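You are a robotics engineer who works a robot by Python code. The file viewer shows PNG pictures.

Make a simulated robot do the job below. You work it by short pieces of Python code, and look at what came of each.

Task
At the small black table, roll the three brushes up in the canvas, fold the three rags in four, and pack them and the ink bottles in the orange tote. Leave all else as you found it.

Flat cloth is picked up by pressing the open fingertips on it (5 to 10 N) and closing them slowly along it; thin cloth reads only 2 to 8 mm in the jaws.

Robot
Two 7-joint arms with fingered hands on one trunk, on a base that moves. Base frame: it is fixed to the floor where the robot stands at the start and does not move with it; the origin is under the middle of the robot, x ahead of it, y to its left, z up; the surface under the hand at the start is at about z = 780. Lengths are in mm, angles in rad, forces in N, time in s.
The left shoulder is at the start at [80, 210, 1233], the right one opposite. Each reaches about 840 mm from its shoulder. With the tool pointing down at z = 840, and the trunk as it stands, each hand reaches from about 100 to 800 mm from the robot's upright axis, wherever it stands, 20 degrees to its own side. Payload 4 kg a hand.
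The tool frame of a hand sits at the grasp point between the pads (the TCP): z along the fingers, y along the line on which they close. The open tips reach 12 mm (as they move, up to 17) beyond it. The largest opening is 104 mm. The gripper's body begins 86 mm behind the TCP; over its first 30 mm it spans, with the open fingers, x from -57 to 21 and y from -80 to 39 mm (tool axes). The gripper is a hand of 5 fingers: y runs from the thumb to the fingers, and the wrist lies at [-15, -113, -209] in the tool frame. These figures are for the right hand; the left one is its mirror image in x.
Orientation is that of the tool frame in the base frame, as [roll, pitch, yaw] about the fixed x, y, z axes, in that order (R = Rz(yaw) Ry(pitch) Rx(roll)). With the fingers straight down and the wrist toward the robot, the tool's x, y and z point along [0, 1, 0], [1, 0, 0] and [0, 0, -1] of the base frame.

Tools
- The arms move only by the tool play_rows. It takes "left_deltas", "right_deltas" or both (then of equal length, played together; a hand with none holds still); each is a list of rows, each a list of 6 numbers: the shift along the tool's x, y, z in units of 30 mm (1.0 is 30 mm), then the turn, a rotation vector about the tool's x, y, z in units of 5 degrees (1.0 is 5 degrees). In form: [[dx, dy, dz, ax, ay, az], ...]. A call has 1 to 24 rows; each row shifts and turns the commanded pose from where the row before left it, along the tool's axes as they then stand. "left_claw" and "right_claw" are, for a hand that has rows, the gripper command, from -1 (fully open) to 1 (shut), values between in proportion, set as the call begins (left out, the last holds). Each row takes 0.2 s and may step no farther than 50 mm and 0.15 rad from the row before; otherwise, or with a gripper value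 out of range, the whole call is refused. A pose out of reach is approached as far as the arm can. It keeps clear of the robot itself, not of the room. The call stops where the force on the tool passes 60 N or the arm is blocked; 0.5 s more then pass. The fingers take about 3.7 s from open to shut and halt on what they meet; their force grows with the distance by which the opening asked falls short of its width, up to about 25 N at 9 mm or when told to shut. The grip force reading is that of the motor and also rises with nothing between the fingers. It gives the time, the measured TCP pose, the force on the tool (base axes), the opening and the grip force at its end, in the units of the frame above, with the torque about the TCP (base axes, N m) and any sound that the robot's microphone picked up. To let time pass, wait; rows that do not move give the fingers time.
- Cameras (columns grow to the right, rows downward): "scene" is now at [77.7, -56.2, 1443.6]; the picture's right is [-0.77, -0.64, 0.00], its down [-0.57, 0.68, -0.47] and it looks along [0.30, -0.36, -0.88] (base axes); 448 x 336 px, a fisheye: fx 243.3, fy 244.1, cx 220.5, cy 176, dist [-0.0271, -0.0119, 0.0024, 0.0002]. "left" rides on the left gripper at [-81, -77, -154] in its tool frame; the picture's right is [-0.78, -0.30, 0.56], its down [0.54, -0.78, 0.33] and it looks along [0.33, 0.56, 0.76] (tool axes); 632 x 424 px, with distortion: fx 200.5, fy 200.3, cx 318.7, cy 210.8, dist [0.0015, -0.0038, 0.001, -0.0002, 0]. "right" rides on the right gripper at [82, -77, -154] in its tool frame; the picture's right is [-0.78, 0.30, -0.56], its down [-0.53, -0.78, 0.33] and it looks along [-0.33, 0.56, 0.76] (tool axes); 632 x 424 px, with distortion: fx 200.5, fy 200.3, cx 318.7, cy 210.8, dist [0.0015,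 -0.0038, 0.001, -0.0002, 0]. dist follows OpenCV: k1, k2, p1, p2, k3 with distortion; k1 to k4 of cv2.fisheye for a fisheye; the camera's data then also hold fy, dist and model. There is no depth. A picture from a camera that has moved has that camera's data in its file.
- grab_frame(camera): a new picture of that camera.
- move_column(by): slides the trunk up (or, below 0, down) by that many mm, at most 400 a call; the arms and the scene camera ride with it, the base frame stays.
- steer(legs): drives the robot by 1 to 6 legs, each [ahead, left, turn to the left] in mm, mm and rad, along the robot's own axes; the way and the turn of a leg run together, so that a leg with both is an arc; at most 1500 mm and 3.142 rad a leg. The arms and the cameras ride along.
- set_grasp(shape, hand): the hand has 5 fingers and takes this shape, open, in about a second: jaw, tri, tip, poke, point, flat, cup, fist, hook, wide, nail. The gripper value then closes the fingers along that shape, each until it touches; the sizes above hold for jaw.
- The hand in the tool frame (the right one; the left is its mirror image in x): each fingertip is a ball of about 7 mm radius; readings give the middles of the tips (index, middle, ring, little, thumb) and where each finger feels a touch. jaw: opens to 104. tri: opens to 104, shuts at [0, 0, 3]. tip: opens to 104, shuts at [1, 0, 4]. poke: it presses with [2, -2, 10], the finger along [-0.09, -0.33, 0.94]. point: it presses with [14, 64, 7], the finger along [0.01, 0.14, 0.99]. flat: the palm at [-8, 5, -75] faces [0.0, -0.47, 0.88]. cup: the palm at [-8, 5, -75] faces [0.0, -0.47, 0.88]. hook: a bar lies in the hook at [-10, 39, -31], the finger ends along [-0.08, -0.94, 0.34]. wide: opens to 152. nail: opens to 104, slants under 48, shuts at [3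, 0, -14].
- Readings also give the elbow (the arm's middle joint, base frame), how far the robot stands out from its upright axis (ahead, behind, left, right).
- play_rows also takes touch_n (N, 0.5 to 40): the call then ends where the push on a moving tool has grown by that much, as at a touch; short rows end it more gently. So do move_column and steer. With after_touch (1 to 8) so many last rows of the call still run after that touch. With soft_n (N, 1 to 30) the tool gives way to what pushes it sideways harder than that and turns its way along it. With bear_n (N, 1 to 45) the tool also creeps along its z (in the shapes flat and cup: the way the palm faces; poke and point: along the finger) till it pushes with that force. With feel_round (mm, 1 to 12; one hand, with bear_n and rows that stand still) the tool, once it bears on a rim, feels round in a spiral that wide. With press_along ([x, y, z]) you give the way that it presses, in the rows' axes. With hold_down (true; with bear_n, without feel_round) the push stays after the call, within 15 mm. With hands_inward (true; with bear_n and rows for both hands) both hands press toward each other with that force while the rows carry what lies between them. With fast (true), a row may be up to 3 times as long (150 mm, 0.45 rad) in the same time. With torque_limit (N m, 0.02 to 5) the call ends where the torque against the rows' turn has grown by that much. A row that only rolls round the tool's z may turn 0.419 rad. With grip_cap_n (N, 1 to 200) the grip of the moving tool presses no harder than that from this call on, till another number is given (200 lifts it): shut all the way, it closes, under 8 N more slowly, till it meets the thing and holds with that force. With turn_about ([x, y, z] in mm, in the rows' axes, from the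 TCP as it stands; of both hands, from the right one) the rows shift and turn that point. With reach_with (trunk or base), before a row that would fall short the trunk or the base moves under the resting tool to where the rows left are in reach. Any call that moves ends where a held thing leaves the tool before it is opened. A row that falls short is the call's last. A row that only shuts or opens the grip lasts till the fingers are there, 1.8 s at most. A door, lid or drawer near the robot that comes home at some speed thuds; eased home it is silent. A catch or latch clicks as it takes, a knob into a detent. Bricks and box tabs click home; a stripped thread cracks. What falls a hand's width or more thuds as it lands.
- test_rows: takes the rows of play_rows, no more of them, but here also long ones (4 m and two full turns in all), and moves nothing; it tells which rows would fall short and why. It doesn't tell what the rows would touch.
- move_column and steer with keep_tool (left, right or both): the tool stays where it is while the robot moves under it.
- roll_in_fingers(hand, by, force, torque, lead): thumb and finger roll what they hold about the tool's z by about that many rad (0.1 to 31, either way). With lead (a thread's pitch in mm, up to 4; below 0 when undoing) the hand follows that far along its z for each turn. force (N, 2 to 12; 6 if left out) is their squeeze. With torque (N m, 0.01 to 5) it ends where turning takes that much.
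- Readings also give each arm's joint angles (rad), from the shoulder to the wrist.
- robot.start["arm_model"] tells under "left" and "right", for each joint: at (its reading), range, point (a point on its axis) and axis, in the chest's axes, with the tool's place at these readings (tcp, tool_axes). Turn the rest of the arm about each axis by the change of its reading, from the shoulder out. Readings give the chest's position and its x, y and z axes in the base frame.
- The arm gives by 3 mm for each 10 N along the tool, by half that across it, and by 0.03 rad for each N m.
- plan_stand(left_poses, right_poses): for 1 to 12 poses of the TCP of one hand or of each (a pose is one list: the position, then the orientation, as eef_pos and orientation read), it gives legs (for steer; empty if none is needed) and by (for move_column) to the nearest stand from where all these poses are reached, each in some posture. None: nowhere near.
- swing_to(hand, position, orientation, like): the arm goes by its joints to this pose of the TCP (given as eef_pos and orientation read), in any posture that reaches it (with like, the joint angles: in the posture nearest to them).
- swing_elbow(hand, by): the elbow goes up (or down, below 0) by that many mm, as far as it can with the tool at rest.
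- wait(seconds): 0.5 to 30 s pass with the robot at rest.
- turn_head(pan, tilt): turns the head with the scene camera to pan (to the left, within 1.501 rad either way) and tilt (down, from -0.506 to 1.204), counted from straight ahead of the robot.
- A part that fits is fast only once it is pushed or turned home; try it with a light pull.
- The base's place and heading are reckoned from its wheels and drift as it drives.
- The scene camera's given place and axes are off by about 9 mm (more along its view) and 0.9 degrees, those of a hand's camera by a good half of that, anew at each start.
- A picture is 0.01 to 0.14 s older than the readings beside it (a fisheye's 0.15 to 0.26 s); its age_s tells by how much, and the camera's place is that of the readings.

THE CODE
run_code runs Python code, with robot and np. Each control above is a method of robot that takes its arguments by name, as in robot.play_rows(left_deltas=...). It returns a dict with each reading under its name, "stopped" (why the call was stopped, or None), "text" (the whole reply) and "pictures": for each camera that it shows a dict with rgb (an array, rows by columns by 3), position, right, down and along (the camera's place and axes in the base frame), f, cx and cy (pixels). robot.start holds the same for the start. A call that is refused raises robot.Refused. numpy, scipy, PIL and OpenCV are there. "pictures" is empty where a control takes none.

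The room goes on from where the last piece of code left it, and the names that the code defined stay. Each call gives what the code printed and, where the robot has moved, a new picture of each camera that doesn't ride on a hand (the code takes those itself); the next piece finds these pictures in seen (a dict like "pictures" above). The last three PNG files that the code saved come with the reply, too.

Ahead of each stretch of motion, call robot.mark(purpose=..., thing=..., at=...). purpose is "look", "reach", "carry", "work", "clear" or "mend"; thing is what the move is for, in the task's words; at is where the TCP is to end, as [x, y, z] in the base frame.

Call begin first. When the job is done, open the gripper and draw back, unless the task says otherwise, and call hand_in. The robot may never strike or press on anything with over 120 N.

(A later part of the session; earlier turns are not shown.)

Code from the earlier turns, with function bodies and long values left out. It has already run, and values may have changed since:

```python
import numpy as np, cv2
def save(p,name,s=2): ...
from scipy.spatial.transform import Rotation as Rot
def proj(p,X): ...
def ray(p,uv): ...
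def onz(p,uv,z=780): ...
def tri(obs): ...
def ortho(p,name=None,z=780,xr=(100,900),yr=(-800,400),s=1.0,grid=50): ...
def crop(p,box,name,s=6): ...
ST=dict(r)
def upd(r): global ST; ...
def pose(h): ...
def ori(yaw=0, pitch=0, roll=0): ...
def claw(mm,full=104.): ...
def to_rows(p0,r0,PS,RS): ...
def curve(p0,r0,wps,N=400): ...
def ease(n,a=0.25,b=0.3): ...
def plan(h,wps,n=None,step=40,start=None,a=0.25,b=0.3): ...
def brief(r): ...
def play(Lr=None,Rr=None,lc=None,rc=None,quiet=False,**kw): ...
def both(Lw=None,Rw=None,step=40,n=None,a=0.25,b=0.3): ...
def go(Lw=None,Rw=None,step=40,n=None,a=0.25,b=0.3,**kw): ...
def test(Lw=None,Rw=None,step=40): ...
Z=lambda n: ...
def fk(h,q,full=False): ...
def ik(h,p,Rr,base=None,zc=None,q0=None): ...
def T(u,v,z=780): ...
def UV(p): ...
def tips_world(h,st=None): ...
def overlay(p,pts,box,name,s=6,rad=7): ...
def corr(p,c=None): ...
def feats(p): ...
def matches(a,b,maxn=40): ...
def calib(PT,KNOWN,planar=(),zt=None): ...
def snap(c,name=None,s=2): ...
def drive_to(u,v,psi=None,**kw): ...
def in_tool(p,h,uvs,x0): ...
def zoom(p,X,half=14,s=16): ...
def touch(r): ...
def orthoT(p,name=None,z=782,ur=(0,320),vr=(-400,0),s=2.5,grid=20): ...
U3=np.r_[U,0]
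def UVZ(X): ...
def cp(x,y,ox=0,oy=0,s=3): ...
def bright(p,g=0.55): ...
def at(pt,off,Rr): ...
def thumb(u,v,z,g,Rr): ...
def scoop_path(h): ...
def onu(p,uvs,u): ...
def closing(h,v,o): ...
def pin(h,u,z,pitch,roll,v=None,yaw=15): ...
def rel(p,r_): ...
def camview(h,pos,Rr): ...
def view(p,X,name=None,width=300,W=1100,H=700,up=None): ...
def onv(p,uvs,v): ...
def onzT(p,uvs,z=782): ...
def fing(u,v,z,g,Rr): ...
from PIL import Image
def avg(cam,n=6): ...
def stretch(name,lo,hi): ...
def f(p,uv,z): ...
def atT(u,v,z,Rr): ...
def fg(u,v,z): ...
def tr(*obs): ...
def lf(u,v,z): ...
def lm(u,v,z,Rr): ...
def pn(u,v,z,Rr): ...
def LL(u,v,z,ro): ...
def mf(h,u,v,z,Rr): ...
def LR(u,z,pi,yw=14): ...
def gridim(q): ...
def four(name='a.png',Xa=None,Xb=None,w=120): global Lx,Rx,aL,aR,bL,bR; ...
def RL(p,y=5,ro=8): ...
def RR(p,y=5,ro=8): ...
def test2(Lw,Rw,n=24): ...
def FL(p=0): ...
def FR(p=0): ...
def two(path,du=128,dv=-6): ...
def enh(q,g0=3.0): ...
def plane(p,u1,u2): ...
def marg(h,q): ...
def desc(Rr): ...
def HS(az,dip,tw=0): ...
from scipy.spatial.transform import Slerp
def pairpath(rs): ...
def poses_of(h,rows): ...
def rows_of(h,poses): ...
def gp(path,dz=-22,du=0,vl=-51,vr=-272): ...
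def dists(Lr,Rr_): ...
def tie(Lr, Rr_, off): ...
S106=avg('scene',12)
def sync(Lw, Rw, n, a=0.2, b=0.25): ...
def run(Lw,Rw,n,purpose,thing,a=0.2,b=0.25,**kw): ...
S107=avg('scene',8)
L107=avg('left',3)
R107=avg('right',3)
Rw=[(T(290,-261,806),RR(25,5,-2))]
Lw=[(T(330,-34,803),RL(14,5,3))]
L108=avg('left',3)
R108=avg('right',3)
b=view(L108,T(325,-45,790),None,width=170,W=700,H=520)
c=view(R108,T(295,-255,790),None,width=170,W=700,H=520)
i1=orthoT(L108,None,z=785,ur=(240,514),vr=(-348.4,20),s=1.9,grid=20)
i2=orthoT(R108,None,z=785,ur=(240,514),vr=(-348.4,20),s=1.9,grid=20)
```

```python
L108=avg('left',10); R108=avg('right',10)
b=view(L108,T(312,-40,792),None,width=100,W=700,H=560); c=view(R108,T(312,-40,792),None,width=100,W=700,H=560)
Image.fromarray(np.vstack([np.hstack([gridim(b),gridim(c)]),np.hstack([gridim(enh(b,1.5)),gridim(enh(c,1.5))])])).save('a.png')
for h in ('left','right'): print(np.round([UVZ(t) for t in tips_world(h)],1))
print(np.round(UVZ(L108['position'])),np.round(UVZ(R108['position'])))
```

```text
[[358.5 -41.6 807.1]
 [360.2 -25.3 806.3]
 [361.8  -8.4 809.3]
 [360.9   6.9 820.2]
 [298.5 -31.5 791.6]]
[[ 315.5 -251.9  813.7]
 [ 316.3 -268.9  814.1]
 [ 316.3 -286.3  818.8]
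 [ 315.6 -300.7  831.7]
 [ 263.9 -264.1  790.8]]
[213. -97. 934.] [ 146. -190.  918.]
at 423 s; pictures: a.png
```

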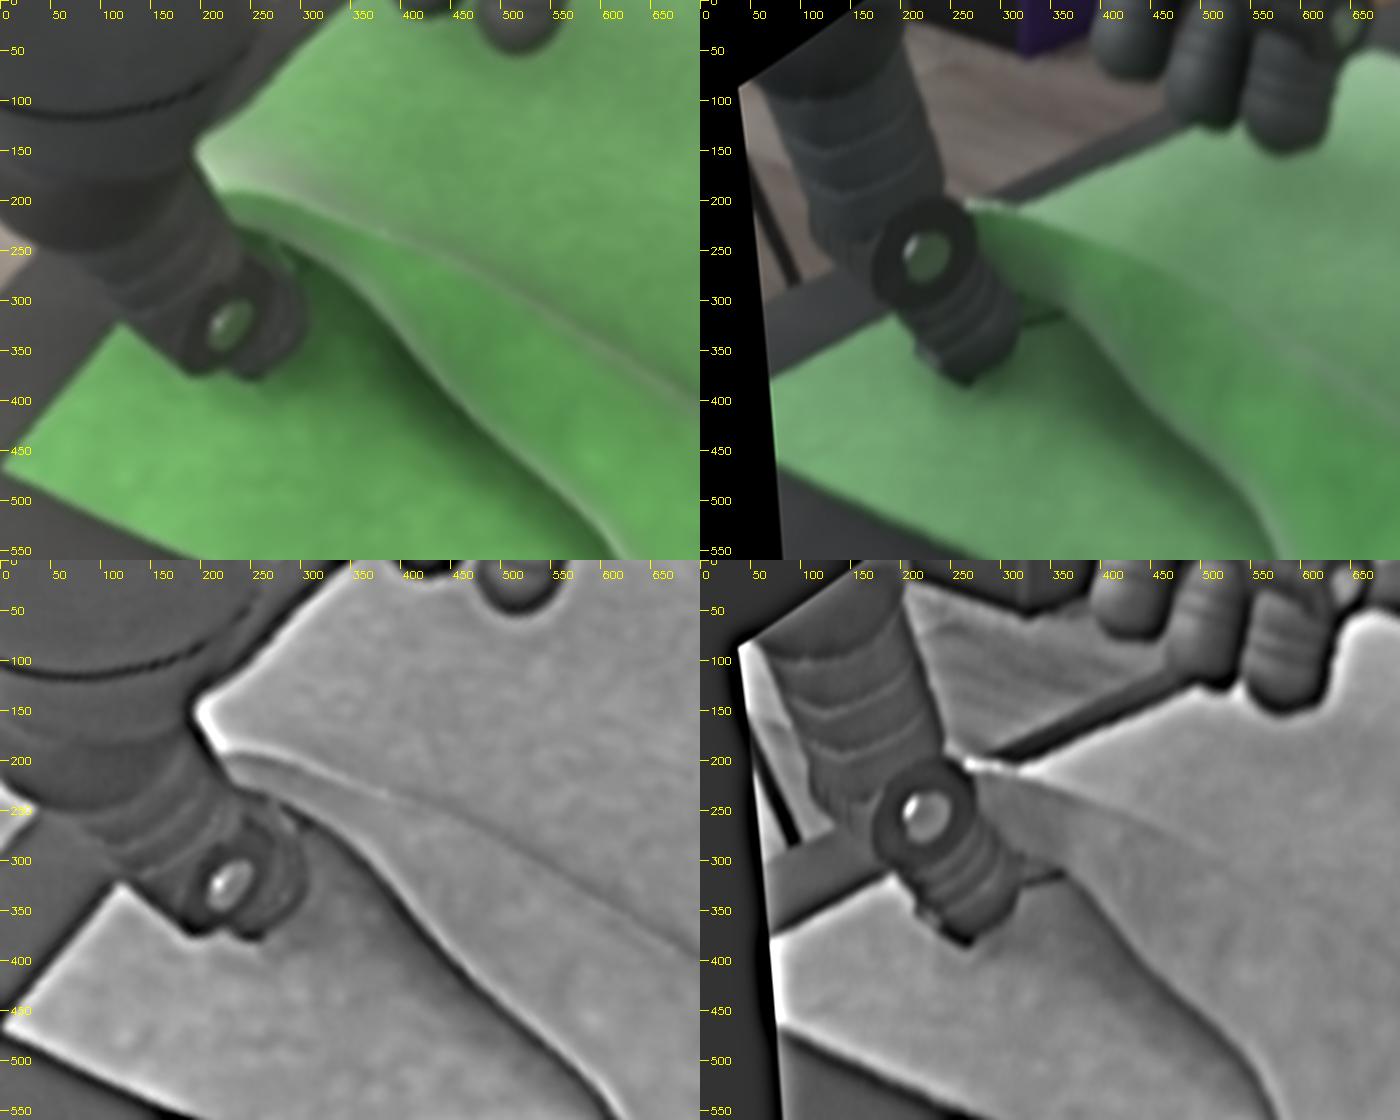

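```python
Lw=[(T(316,-34,808),RL(14,5,3)),(T(312,-45,850),RL(10,15,3)),(T(345,-85,885),RL(0,60,0))]
Rw=[(T(274,-261,812),RR(25,5,-2)),(T(266,-245,855),RR(18,15,0)),(T(240,-165,885),RR(0,60,0))]
r=run(Lw,Rw,14,'clear','green rag',lc=claw(46),rc=claw(46))
if r:
    robot.mark(purpose='reach',thing='green rag',at=[float(x) for x in T(389,-124,885)])
    r=drive_to(-187,-257)
    S109=avg('scene',8); L109=avg('left',5); R109=avg('right',5)
    i1=orthoT(L109,None,z=785,ur=(220,494),vr=(-348.4,20),s=1.9,grid=20); i2=orthoT(R109,None,z=785,ur=(220,494),vr=(-348.4,20),s=1.9,grid=20)
    Image.fromarray(np.hstack([i1,i2])).save('b.png')
    orthoT(S109,'c.png',z=785,ur=(-20,520),vr=(-380,20),s=1.7,grid=20)
```

```text
t=426.7 stopped=None
 left [724.4, 25.8, 884.5] [-3.14, 0.002, 0.422] F[-0.3, 1.1, -0.7] gap 46.5 gf 0.0 q[0.661, 1.208, -1.546, 1.166, 1.623, -0.916, -0.693] el[455.0, 323.0, 1125.0]
 right [612.6, -43.2, 884.8] [3.142, 0.003, 2.518] F[0.5, -0.6, 0.3] gap 44.9 gf 0.1 q[0.305, 1.531, -2.03, 1.525, 1.288, -0.485, 0.382] el[460.0, -397.0, 1228.0]
  # left joints allow a turn about the tool's z of: [1.047, -3.142]
  # right joints allow a turn about the tool's z of: [0.0, 0.0]
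 base [131.7, -45.9, -0.096] chest z 1231.3
t=428.2 stopped=None
 left [771.2, -23.2, 884.6] [-3.14, 0.003, 0.417] F[0.1, 0.0, -0.1] gap 46.5 gf 0.1 q[0.665, 1.21, -1.546, 1.169, 1.623, -0.916, -0.691] el[503.0, 276.1, 1125.0]
 right [659.0, -91.6, 884.6] [3.14, 0.002, 2.511] F[0.4, 0.7, 0.1] gap 44.9 gf 0.0 q[0.307, 1.531, -2.03, 1.527, 1.286, -0.485, 0.386] el[504.0, -444.0, 1228.0]
 base [176.7, -93.5, -0.099] chest z 1231.3
at 428 s; pictures: scene, b.png, c.png
```

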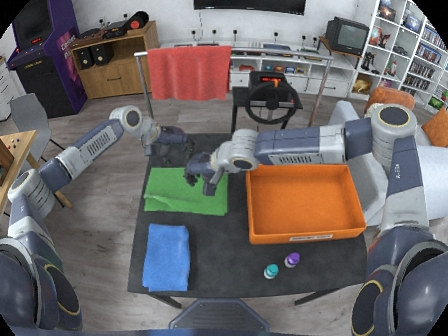

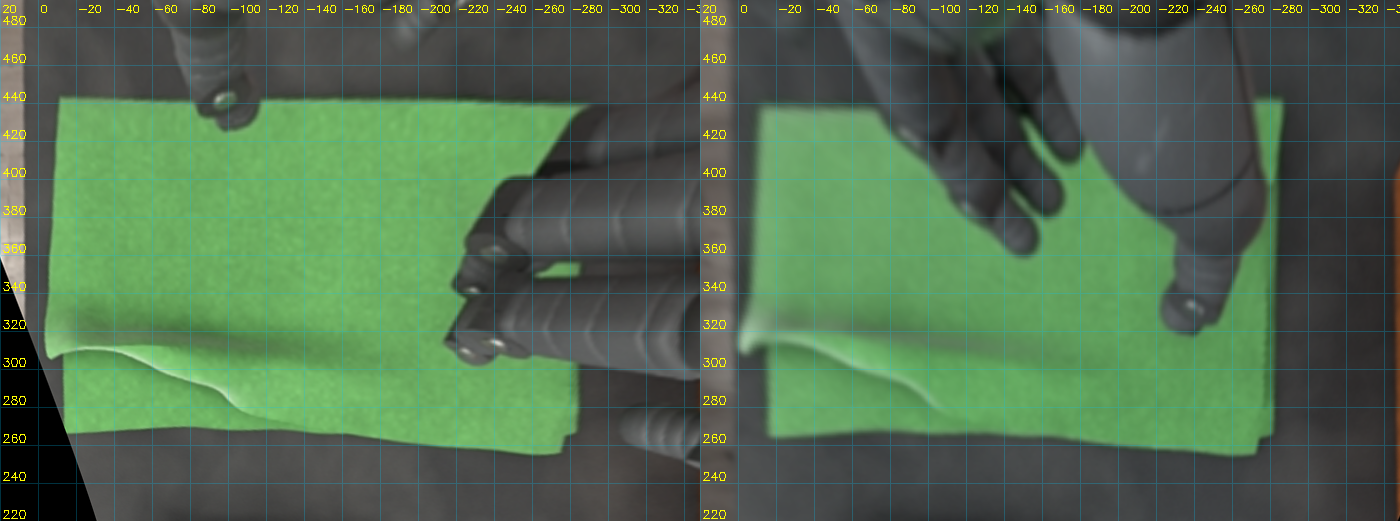

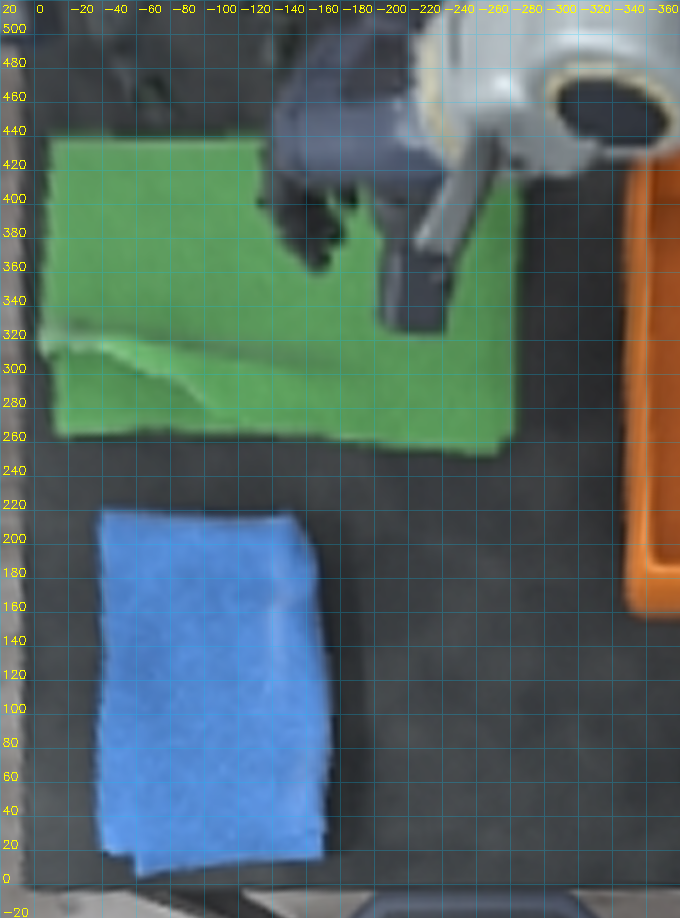

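```python
L109=avg('left',10); R109=avg('right',10)
b=view(L109,T(305,-45,792),None,width=130,W=700,H=500,up=U3); c=view(R109,T(305,-45,792),None,width=130,W=700,H=500,up=U3)
Image.fromarray(np.vstack([np.hstack([gridim(b),gridim(c)]),np.hstack([gridim(enh(b,1.5)),gridim(enh(c,1.5))])])).save('a.png')
print(np.round(UVZ(L109['position'])),np.round(UVZ(R109['position'])))
```

```text
[ 291. -102. 1036.] [ 186. -234. 1046.]
at 428 s; pictures: a.png
```

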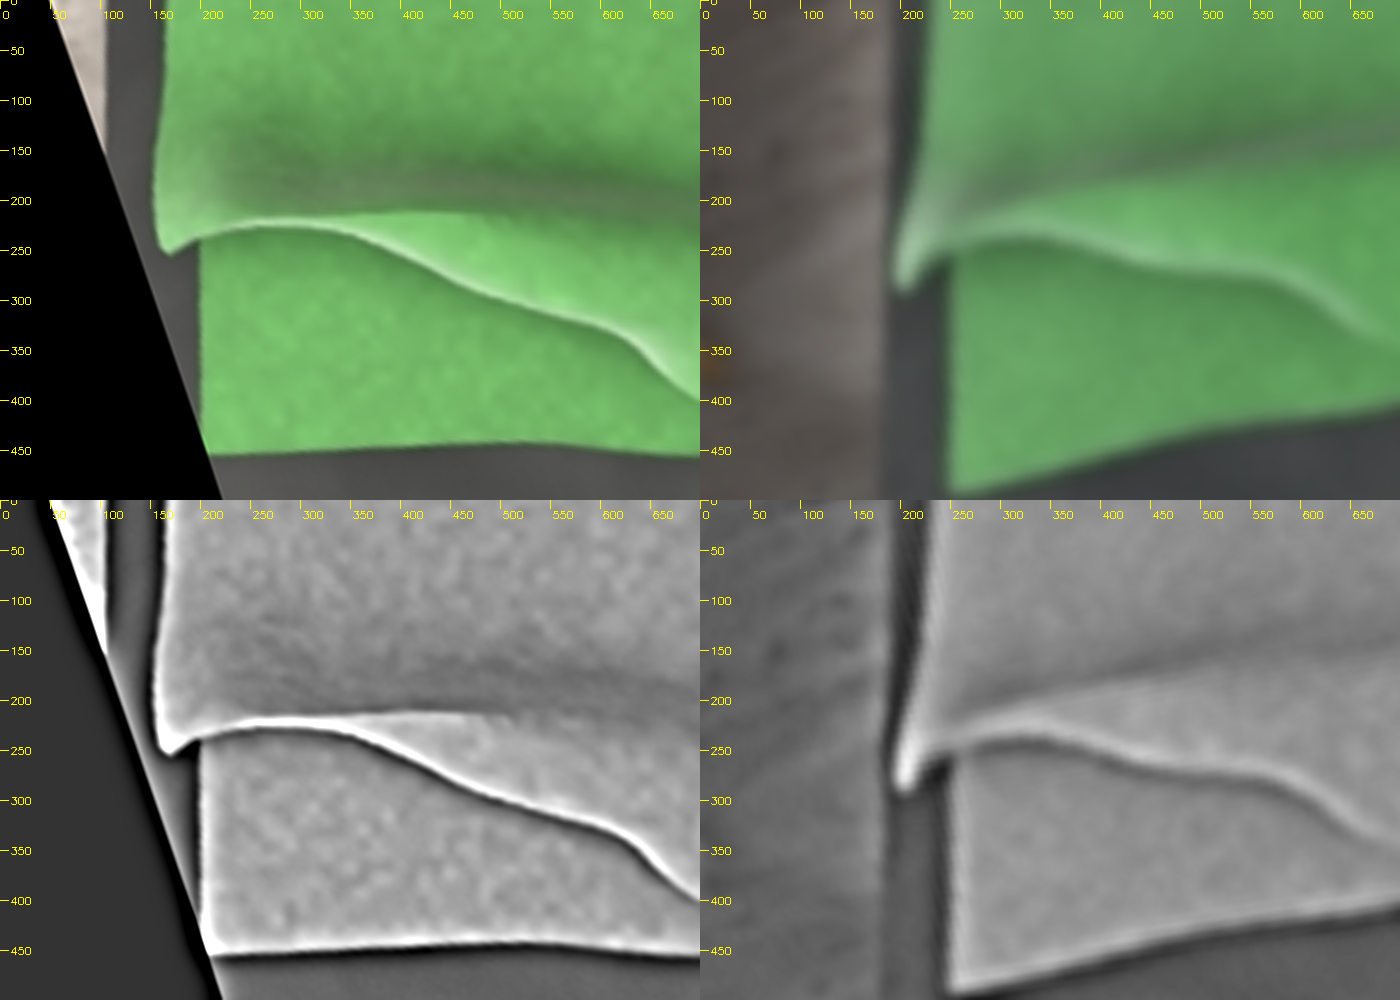

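```python
print('tip',tr((b,(167,254)),(c,(205,291))))
print('low corner',tr((b,(207,456)),(c,(251,492))))
def curve3(pa,la,pb,lb):
    # for points la in view pa find the crossing of their rays with the curve lb seen in pb
    lb=np.array(lb,float); out=[]
    t=np.linspace(0,len(lb)-1,400); cb=np.c_[np.interp(t,range(len(lb)),lb[:,0]),np.interp(t,range(len(lb)),lb[:,1])]
    for px in la:
        d=ray(pa,px)[0]; zs=np.linspace(775,830,221); pts=pa['position']+((zs-pa['position'][2])/d[2])[:,None]*d
        uv=proj(pb,pts); D=np.linalg.norm(uv[:,None]-cb[None],axis=2).min(1); k=D.argmin(); out.append(np.r_[UVZ(pts[k]),D[k]])
    return np.round(out,1)
print(curve3(b,[(200,238),(260,226),(330,232),(400,260),(470,295),(550,320),(620,345),(690,400)],c,[(205,291),(250,252),(320,238),(370,245),(430,267),(500,275),(570,282),(620,305),(680,345),(700,355)]))
print(curve3(b,[(165,30),(160,100),(154,160),(154,220)],c,[(235,0),(228,80),(218,160),(200,230),(195,275)]))
```

```text
tip (array([304.8,  -8.6, 791.1]), ([0.0, 0.0],))
low corner (array([265.4, -13.8, 782. ]), ([0.0, 0.0],))
[[ 3.077e+02 -1.540e+01  7.915e+02  5.000e-01]
 [ 3.098e+02 -2.740e+01  7.915e+02  3.000e-01]
 [ 3.086e+02 -4.060e+01  7.898e+02  1.000e-01]
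 [ 3.033e+02 -5.340e+01  7.865e+02  2.000e-01]
 [ 2.965e+02 -6.730e+01  7.912e+02  2.000e-01]
 [ 2.920e+02 -8.170e+01  7.910e+02  3.000e-01]
 [ 2.875e+02 -9.380e+01  7.855e+02  1.000e-01]
 [ 2.774e+02 -1.060e+02  7.802e+02  1.000e-01]]
[[ 3.507e+02 -4.000e+00  7.812e+02  1.000e-01]
 [ 3.362e+02 -3.800e+00  7.830e+02  2.000e-01]
 [ 3.236e+02 -4.200e+00  7.870e+02  0.000e+00]
 [ 3.114e+02 -5.700e+00  7.908e+02  3.000e-01]]
at 428 s; pictures: none, as the robot has not moved
```

```python
Lw=[(T(412,-143,835),RL(0,84,0)),(T(418,-148,797),FL())]
Rw=[(T(288,-160,835),RR(0,84,0)),(T(288,-144,797),FR())]
r=run(Lw,Rw,9,'reach','green rag',quiet=True)
if r:
    r=play(Z(4),Z(4),bear_n=7,hold_down=True)
    for h in ('left','right'): print(np.round([UVZ(t) for t in tips_world(h)],1))
    L110=avg('left',3); R110=avg('right',3)
    Image.fromarray(np.hstack([L110['rgb'],R110['rgb']])).save('a.png')
```

```text
t=432.0 stopped=None
 left [790.1, -45.3, 793.3] [3.138, -0.004, -0.098] F[-1.3, 1.4, 8.7] gap 46.5 gf 0.1 q[0.194, 1.122, -1.311, 0.332, 1.869, -1.21, -1.67] el[542.0, 154.0, 1096.0]
 right [660.4, -26.2, 793.4] [3.142, 0.002, 3.037] F[-0.4, -1.1, 8.7] gap 45.6 gf 0.1 q[0.063, 1.154, -1.777, 0.974, 1.852, -0.681, -0.895] el[505.0, -372.0, 1113.0]
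  # left_mean force: [-0.03, 0.68, 3.38]
  # left_still pressing with: 7
  # right_mean force: [-0.01, -0.08, 3.81]
  # right_still pressing with: 7
  # left joints allow a turn about the tool's z of: [0.0, -0.873]
  # right joints allow a turn about the tool's z of: [0.175, -0.698]
 base [176.6, -93.4, -0.097] chest z 1231.1
[[ 411.9 -179.8  790.2]
 [ 429.4 -179.   790.3]
 [ 446.2 -180.1  794. ]
 [ 460.8 -180.7  806. ]
 [ 418.1 -116.8  790.2]]
[[ 281.7 -112.8  788.8]
 [ 298.7 -112.5  789.4]
 [ 315.6 -113.4  793.5]
 [ 330.9 -110.7  805.6]
 [ 287.  -174.3  790.6]]
at 432 s; pictures: scene, a.png
```

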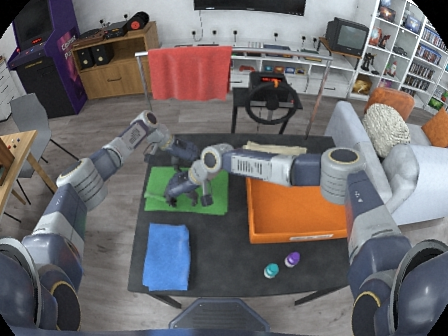

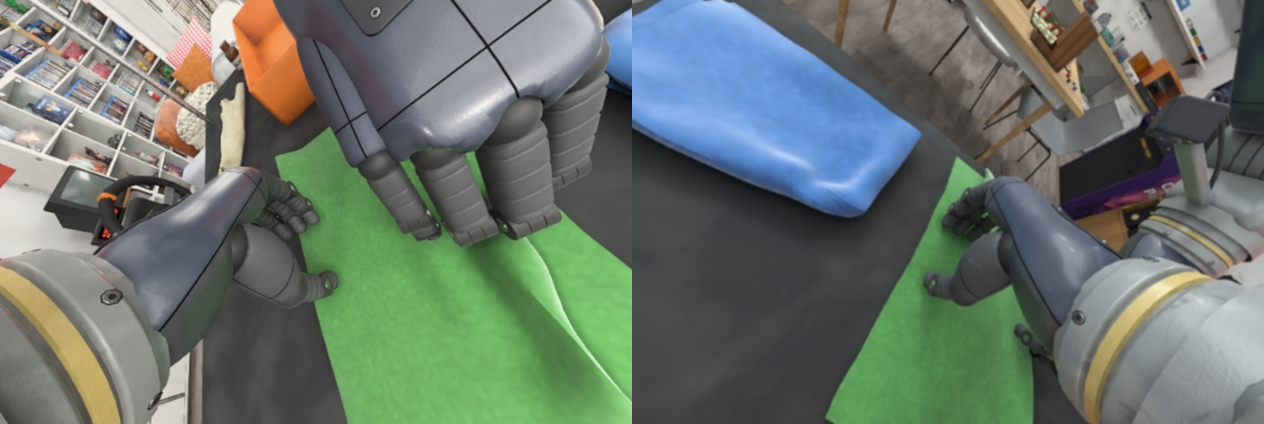

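```python
robot.mark(purpose='work',thing='green rag',at=[float(x) for x in pose('left')[0]])
r=play(Z(10),Z(10),lc=1,rc=1,bear_n=7,quiet=True)
dd=[np.linalg.norm(np.array(ST[h+'_fingertips'][0])-ST[h+'_fingertips'][4]) for h in ('left','right')]; print(np.round(dd,1))
L111=avg('left',3); R111=avg('right',3)
b=view(L111,pose('left')[0],None,width=200,W=700,H=500); c=view(R111,pose('right')[0],None,width=200,W=700,H=500)
Image.fromarray(np.hstack([b['rgb'],c['rgb']])).save('a.png')
if min(dd)>13.5:
    Lw,Rw=two([(287,-146,850,0),(280,-147,915,0)],du=131,dv=-4); Lb,Rb=two([(205,-165,950,0)],du=132,dv=0)
    r=run(Lw+Lb,Rw+Rb,14,'work','green rag',a=0.35,b=0.3)
    S112=avg('scene',6); L112=avg('left',6); R112=avg('right',6)
    X=(pose('left')[0]+pose('right')[0])/2-[0,0,60]
    b=view(L112,X,None,width=280,W=700,H=600); c=view(R112,pose('right')[0]-[0,0,60],None,width=260,W=700,H=600)
    Image.fromarray(np.hstack([gridim(b),gridim(c)])).save('b.png')
    a=view(S112,X,'c.png',width=360,W=900,H=700)
```

```text
[16.1 18.4]
t=439.9 stopped=None
 left [706.4, -51.8, 946.7] [-3.14, 0.005, -0.107] F[1.2, -0.4, -1.0] gap 1.4 gf 14.6 q[0.614, 1.255, -1.407, 1.253, 1.766, -1.272, -1.045] el[514.0, 266.0, 1136.0]
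 right [575.7, -40.6, 945.9] [-3.14, 0.0, 3.047] F[1.3, 0.3, -0.5] gap 0.0 gf 13.3 q[0.283, 1.545, -1.82, 1.634, 1.724, -0.698, -0.326] el[507.0, -438.0, 1229.0]
  # left joints allow a turn about the tool's z of: [1.92, -1.745]
  # right joints allow a turn about the tool's z of: [0.175, -1.571]
 base [176.6, -93.4, -0.099] chest z 1232.1
at 441 s; pictures: scene, a.png, b.png, c.png
```

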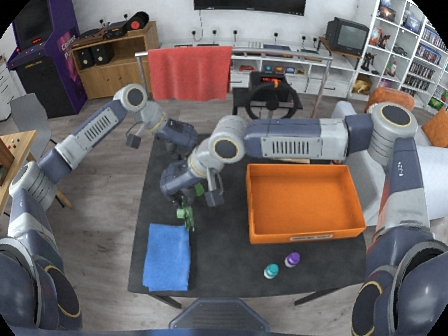

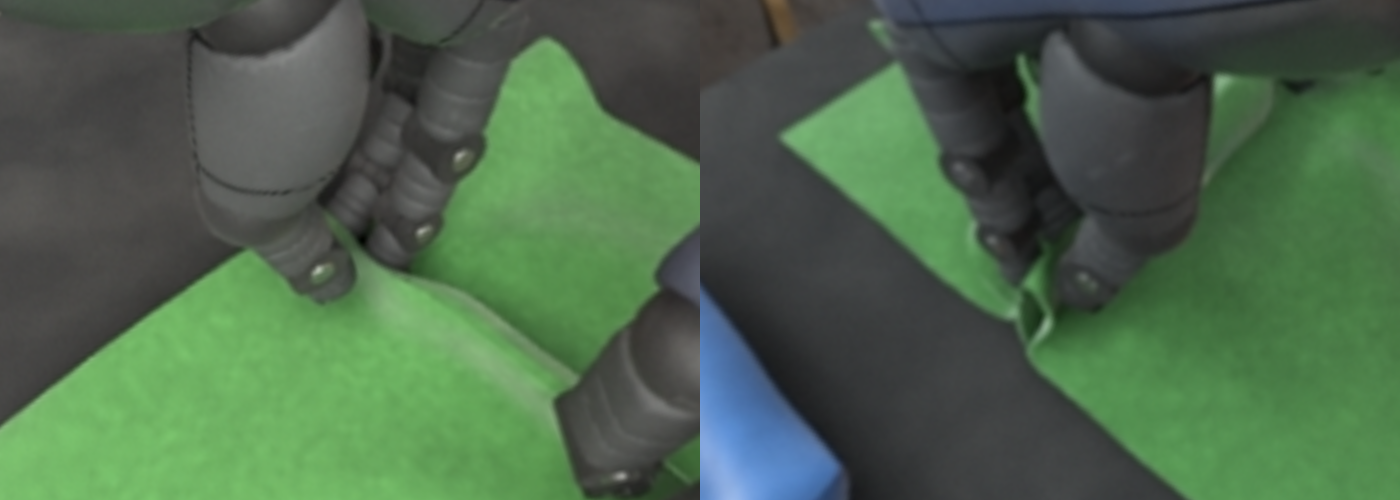

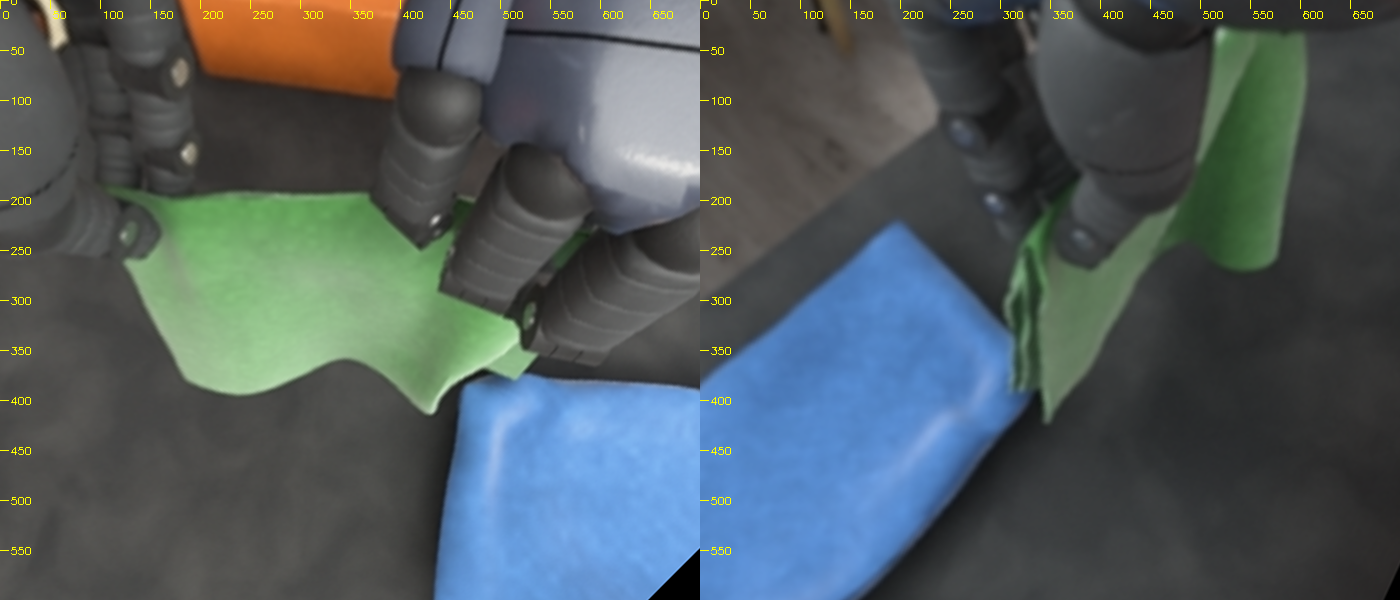

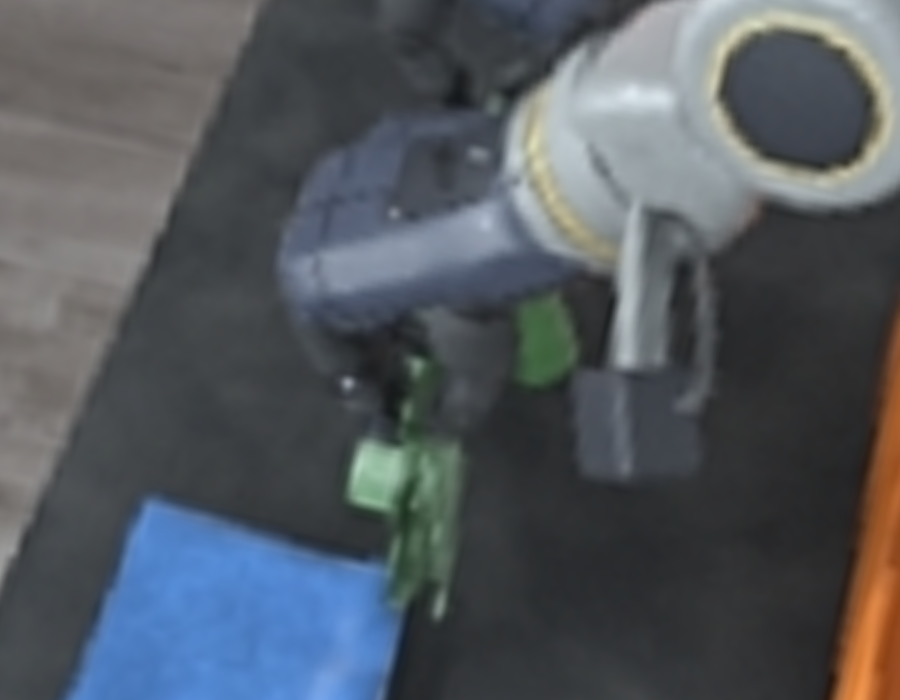

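```python
print(np.round(UVZ(pose('left')[0]),1),np.round(UVZ(pose('right')[0]),1))
print('inner-left corner',tr((b,(517,378)),(c,(317,390))),tr((b,(517,378)),(a,(397,607))))
print('right corner',tr((c,(346,422)),(a,(440,617))))
print('curl bottom',tr((b,(432,412)),(a,(365,507))))
print('flare',tr((c,(545,268)),(a,(545,386))))
S112=avg('scene',24); a=view(S112,T(205,-160,860),None,width=120,W=600,H=700)
b=view(L112,T(205,-160,860),None,width=140,W=700,H=700)
Image.fromarray(np.hstack([gridim(a),gridim(b)])).save('b.png')
```

```text
[ 335.8 -164.   946.7] [ 204.7 -165.9  945.9]
inner-left corner (array([ 185. , -163.1,  817.4]), ([0.7, 0.7],)) (array([ 185.4, -164.4,  817.2]), ([1.9, 1.9],))
right corner (array([ 181.6, -185.8,  830.2]), ([0.2, 0.2],))
curl bottom (array([ 225.4, -139.2,  818.4]), ([1.0, 1.0],))
flare (array([ 291.1, -202.4,  843.5]), ([1.8, 1.8],))
at 441 s; pictures: b.png
```

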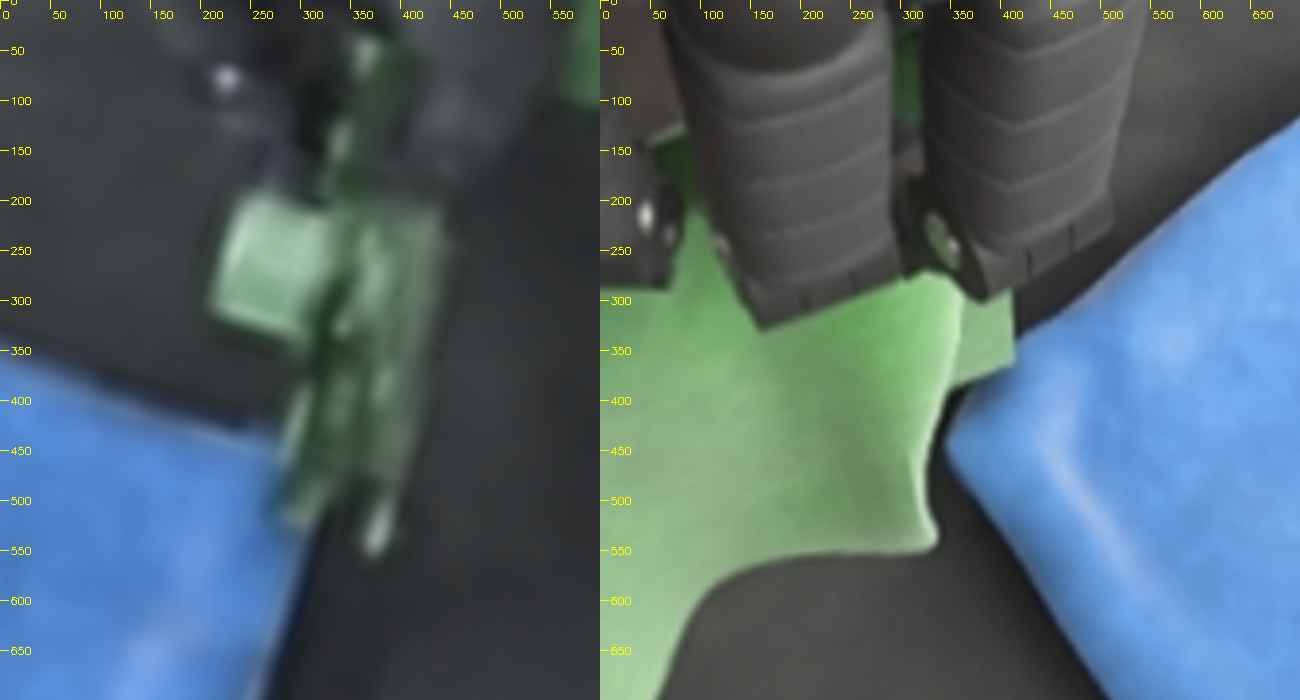

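```python
Lw,Rw=two([(180,-225,935,0),(170,-255,914,0),(185,-252,902,0),(245,-240,901,0)],du=131,dv=0)
r=run(Lw,Rw,14,'mend','green rag',a=0.2,b=0.2)
S113=avg('scene',10); L113=avg('left',6); R113=avg('right',6)
X=pose('right')[0]-[0,0,90]
a=view(S113,X,None,width=160,W=460,H=600); b=view(L113,X,None,width=170,W=470,H=600); c=view(R113,X,None,width=170,W=470,H=600)
Image.fromarray(np.hstack([gridim(a),gridim(b),gridim(c)])).save('b.png')
```

```text
t=444.7 stopped=None
 left [739.1, -132.4, 901.2] [3.142, -0.003, -0.098] F[-1.2, 0.6, -0.3] gap 1.4 gf 14.4 q[0.318, 1.208, -1.372, 0.955, 1.723, -1.166, -1.094] el[545.0, 189.0, 1121.0]
 right [607.9, -118.1, 900.6] [-3.142, -0.002, 3.04] F[-1.3, -1.2, 0.2] gap 0.0 gf 13.6 q[0.487, 1.414, -1.847, 1.559, 1.808, -0.74, -0.672] el[473.0, -489.0, 1190.0]
  # left joints allow a turn about the tool's z of: [0.698, -1.745]
  # right joints allow a turn about the tool's z of: [0.175, -1.571]
 base [176.6, -93.4, -0.099] chest z 1231.0
at 445 s; pictures: scene, b.png
```

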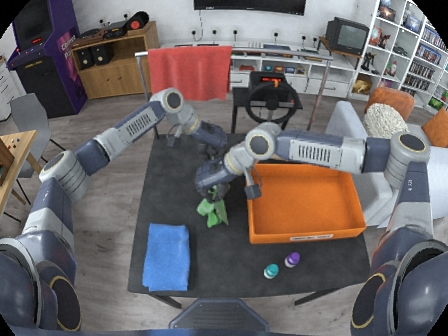

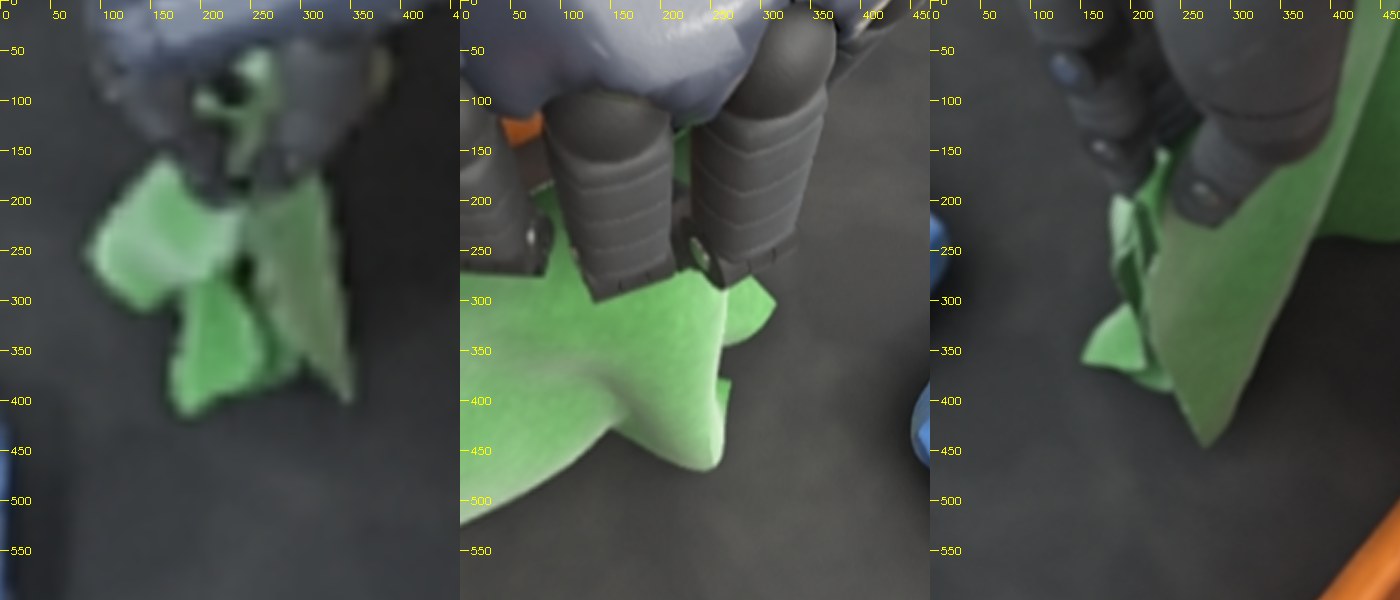

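```python
Lw,Rw=two([(252,-238,925,0),(200,-245,948,0),(80,-255,946,0)],du=131,dv=0)
r=run(Lw,Rw,11,'carry','green rag',a=0.2,b=0.3)
S114=avg('scene',10); L114=avg('left',6); R114=avg('right',6)
X=pose('right')[0]-[0,0,90]
a=view(S114,X,None,width=160,W=460,H=600); b=view(L114,X,None,width=170,W=470,H=600); c=view(R114,X,None,width=170,W=470,H=600)
Image.fromarray(np.hstack([gridim(a),gridim(b),gridim(c)])).save('b.png')
Image.fromarray(np.hstack([L114['rgb'],R114['rgb']])).save('a.png')
```

```text
t=447.8 stopped=None
 left [572.8, -129.3, 945.3] [3.142, 0.002, -0.098] F[0.0, 1.0, 1.5] gap 1.4 gf 13.6 q[0.63, 1.211, -1.56, 1.758, 1.525, -1.072, -0.524] el[509.0, 269.0, 1126.0]
 right [442.9, -116.8, 946.1] [-3.142, -0.002, 3.039] F[1.0, 0.2, -1.3] gap 0.0 gf 14.8 q[0.599, 1.62, -1.969, 2.206, 1.29, -0.579, 0.117] el[453.0, -515.0, 1254.0]
  # left joints allow a turn about the tool's z of: [2.793, -1.745]
  # right joints allow a turn about the tool's z of: [1.396, 0.0]
 base [176.6, -93.4, -0.099] chest z 1231.9
at 448 s; pictures: scene, b.png, a.png
```

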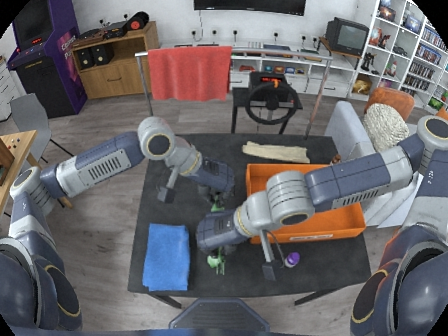

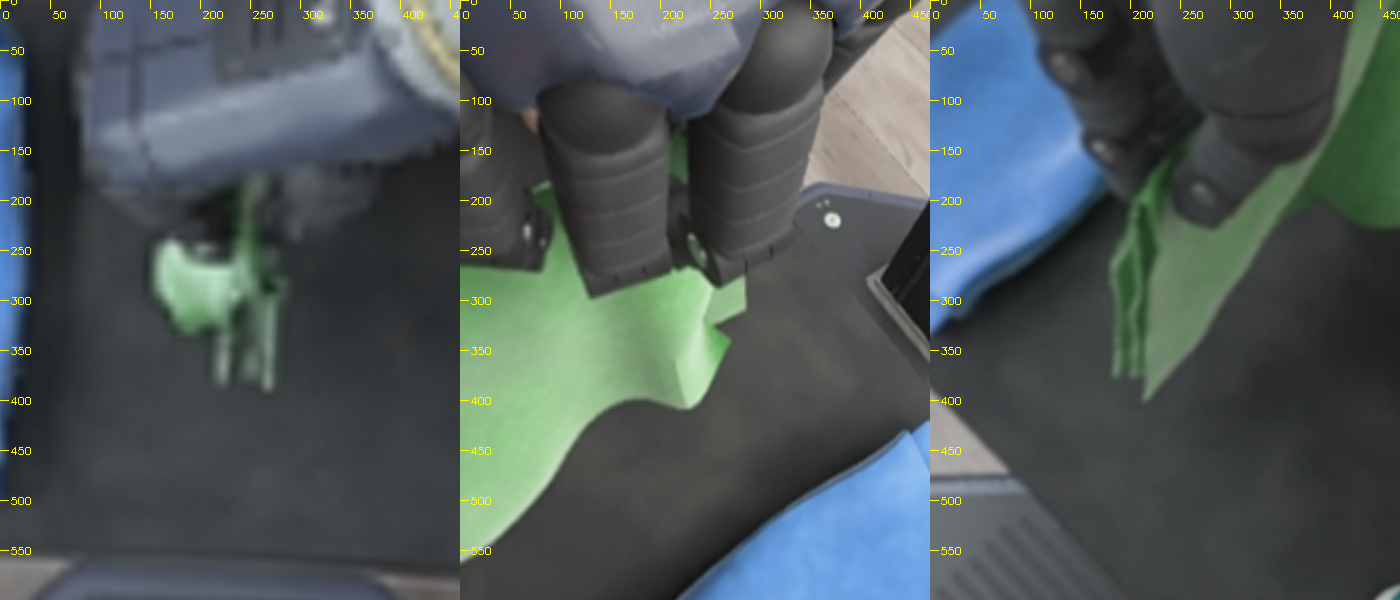

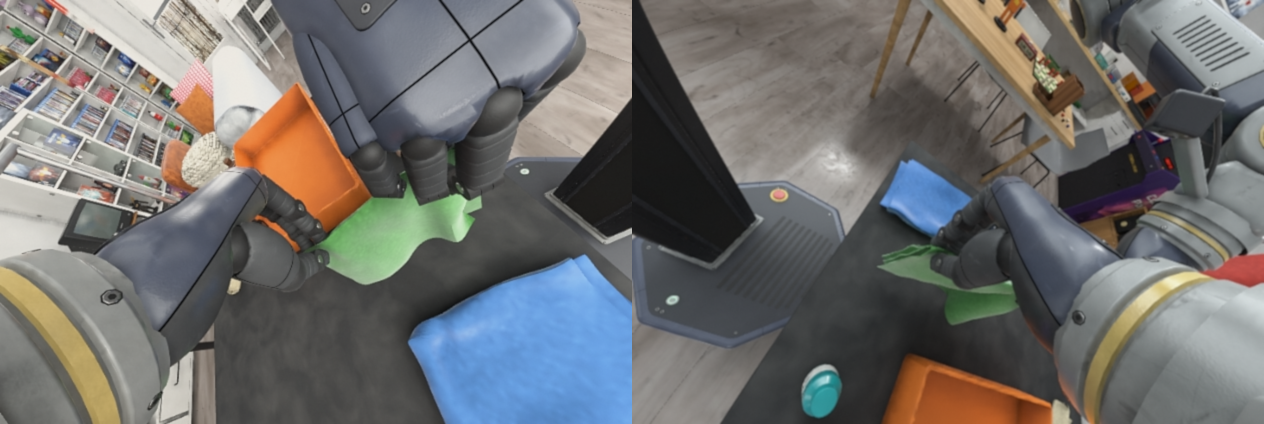

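```python
Lw,Rw=two([(36,-320,936,-3),(30,-326,915,-5),(34,-295,891,-9),(38,-245,847,-15),(40,-201,806,-20)],du=131,dv=0)
r=run(Lw,Rw,20,'work','green rag',a=0.15,b=0.2)
if r:
    S115=avg('scene',6); L115=avg('left',4); R115=avg('right',4)
    Image.fromarray(np.hstack([L115['rgb'],R115['rgb']])).save('a.png')
    i1=orthoT(R115,None,z=788,ur=(-20,240),vr=(-380,-140),s=2.4,grid=20); i2=orthoT(S115,None,z=788,ur=(-20,240),vr=(-380,-140),s=2.4,grid=20)
    Image.fromarray(np.hstack([i1,i2])).save('b.png')
```

```text
t=453.0 stopped=None
 left [540.0, -71.4, 805.4] [2.791, -0.005, -0.099] F[-0.9, -0.9, -0.6] gap 1.4 gf 14.1 q[1.189, 0.794, -1.93, 1.569, 1.794, -0.899, -1.445] el[361.0, 312.0, 1026.0]
 right [409.1, -58.6, 805.3] [-2.796, 0.003, 3.043] F[-1.3, 0.1, -0.4] gap 0.0 gf 14.2 q[0.063, 1.168, -2.028, 1.815, 0.915, -0.99, 0.415] el[508.0, -371.0, 1121.0]
  # left joints allow a turn about the tool's z of: [2.618, -1.745]
  # right joints allow a turn about the tool's z of: [2.618, -1.745]
 base [176.6, -93.4, -0.099] chest z 1230.8
at 453 s; pictures: scene, a.png, b.png
```

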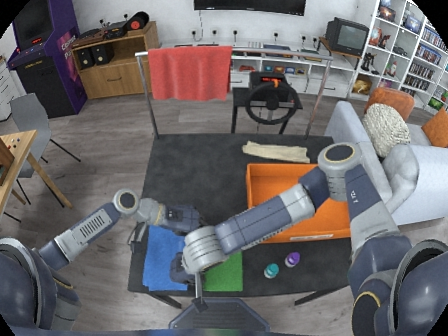

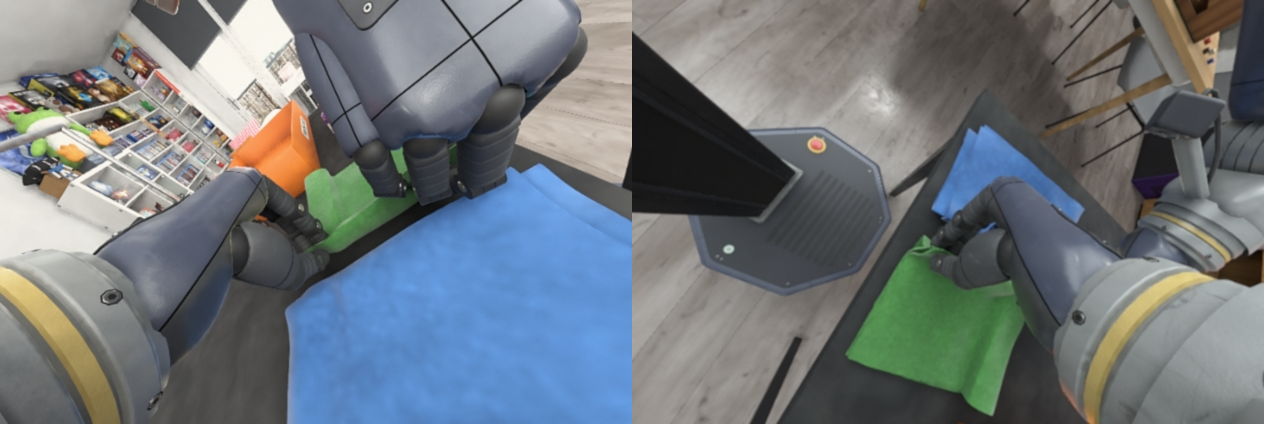

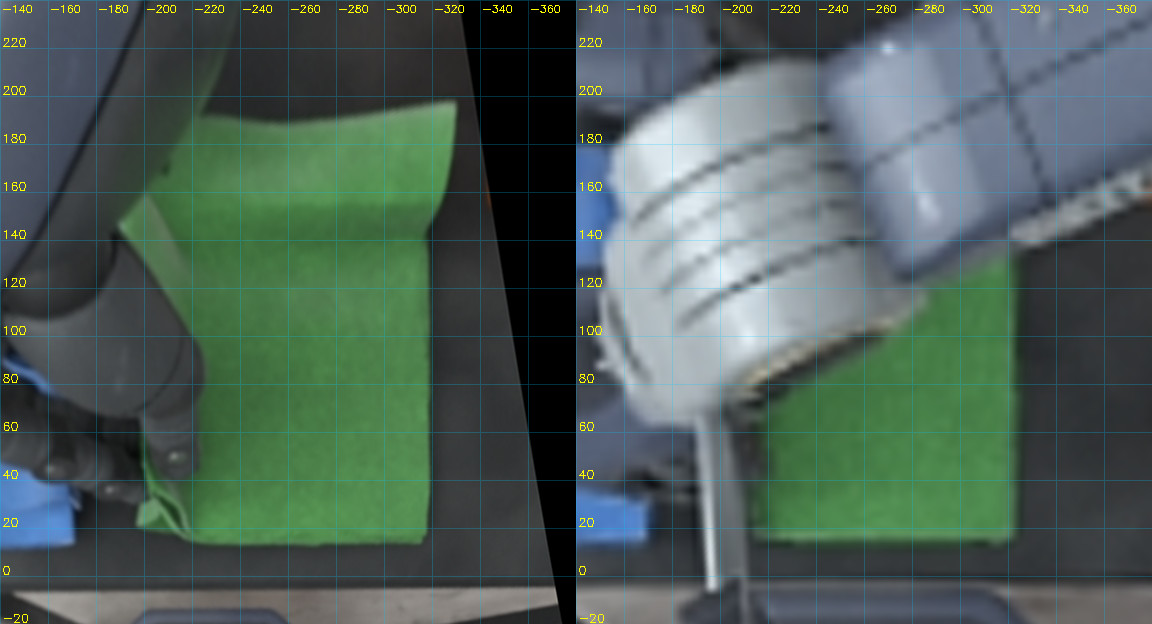

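```python
La,Ra=two([(40,-198,812,-18)],du=131,dv=0); Lb,Rb=two([(40,-186,819,-14),(50,-182,880,-4)],du=131,dv=0)
run(La,Ra,5,'clear','green rag',lc=claw(34),rc=claw(34),quiet=True)
r=run(Lb,Rb,7,'clear','green rag')
S116=avg('scene',6); L116=avg('left',4); R116=avg('right',6)
Image.fromarray(np.hstack([L116['rgb'],R116['rgb']])).save('a.png')
b=view(L116,T(110,-255,790),None,width=240,W=700,H=560); c=view(R116,T(110,-255,790),None,width=240,W=700,H=560)
Image.fromarray(np.hstack([gridim(b),gridim(c)])).save('b.png')
orthoT(R116,'c.png',z=788,ur=(-20,240),vr=(-380,-140),s=2.6,grid=20);
```

```text
t=456.4 stopped=None
 left [550.9, -55.2, 880.8] [3.074, 0.005, -0.102] F[-0.7, -0.3, -1.0] gap 34.5 gf 0.0 q[0.986, 1.122, -1.819, 1.817, 1.597, -0.934, -0.86] el[434.0, 333.0, 1106.0]
 right [420.3, -40.9, 879.9] [-3.068, 0.005, 3.041] F[-0.4, -0.7, -0.5] gap 33.5 gf 0.0 q[0.262, 1.251, -1.958, 2.021, 0.885, -0.845, 0.4] el[498.0, -427.0, 1145.0]
  # left joints allow a turn about the tool's z of: [2.793, -1.745]
  # right joints allow a turn about the tool's z of: [1.396, -1.571]
 base [176.6, -93.4, -0.099] chest z 1231.7
at 456 s; pictures: scene, a.png, b.png, c.png
```

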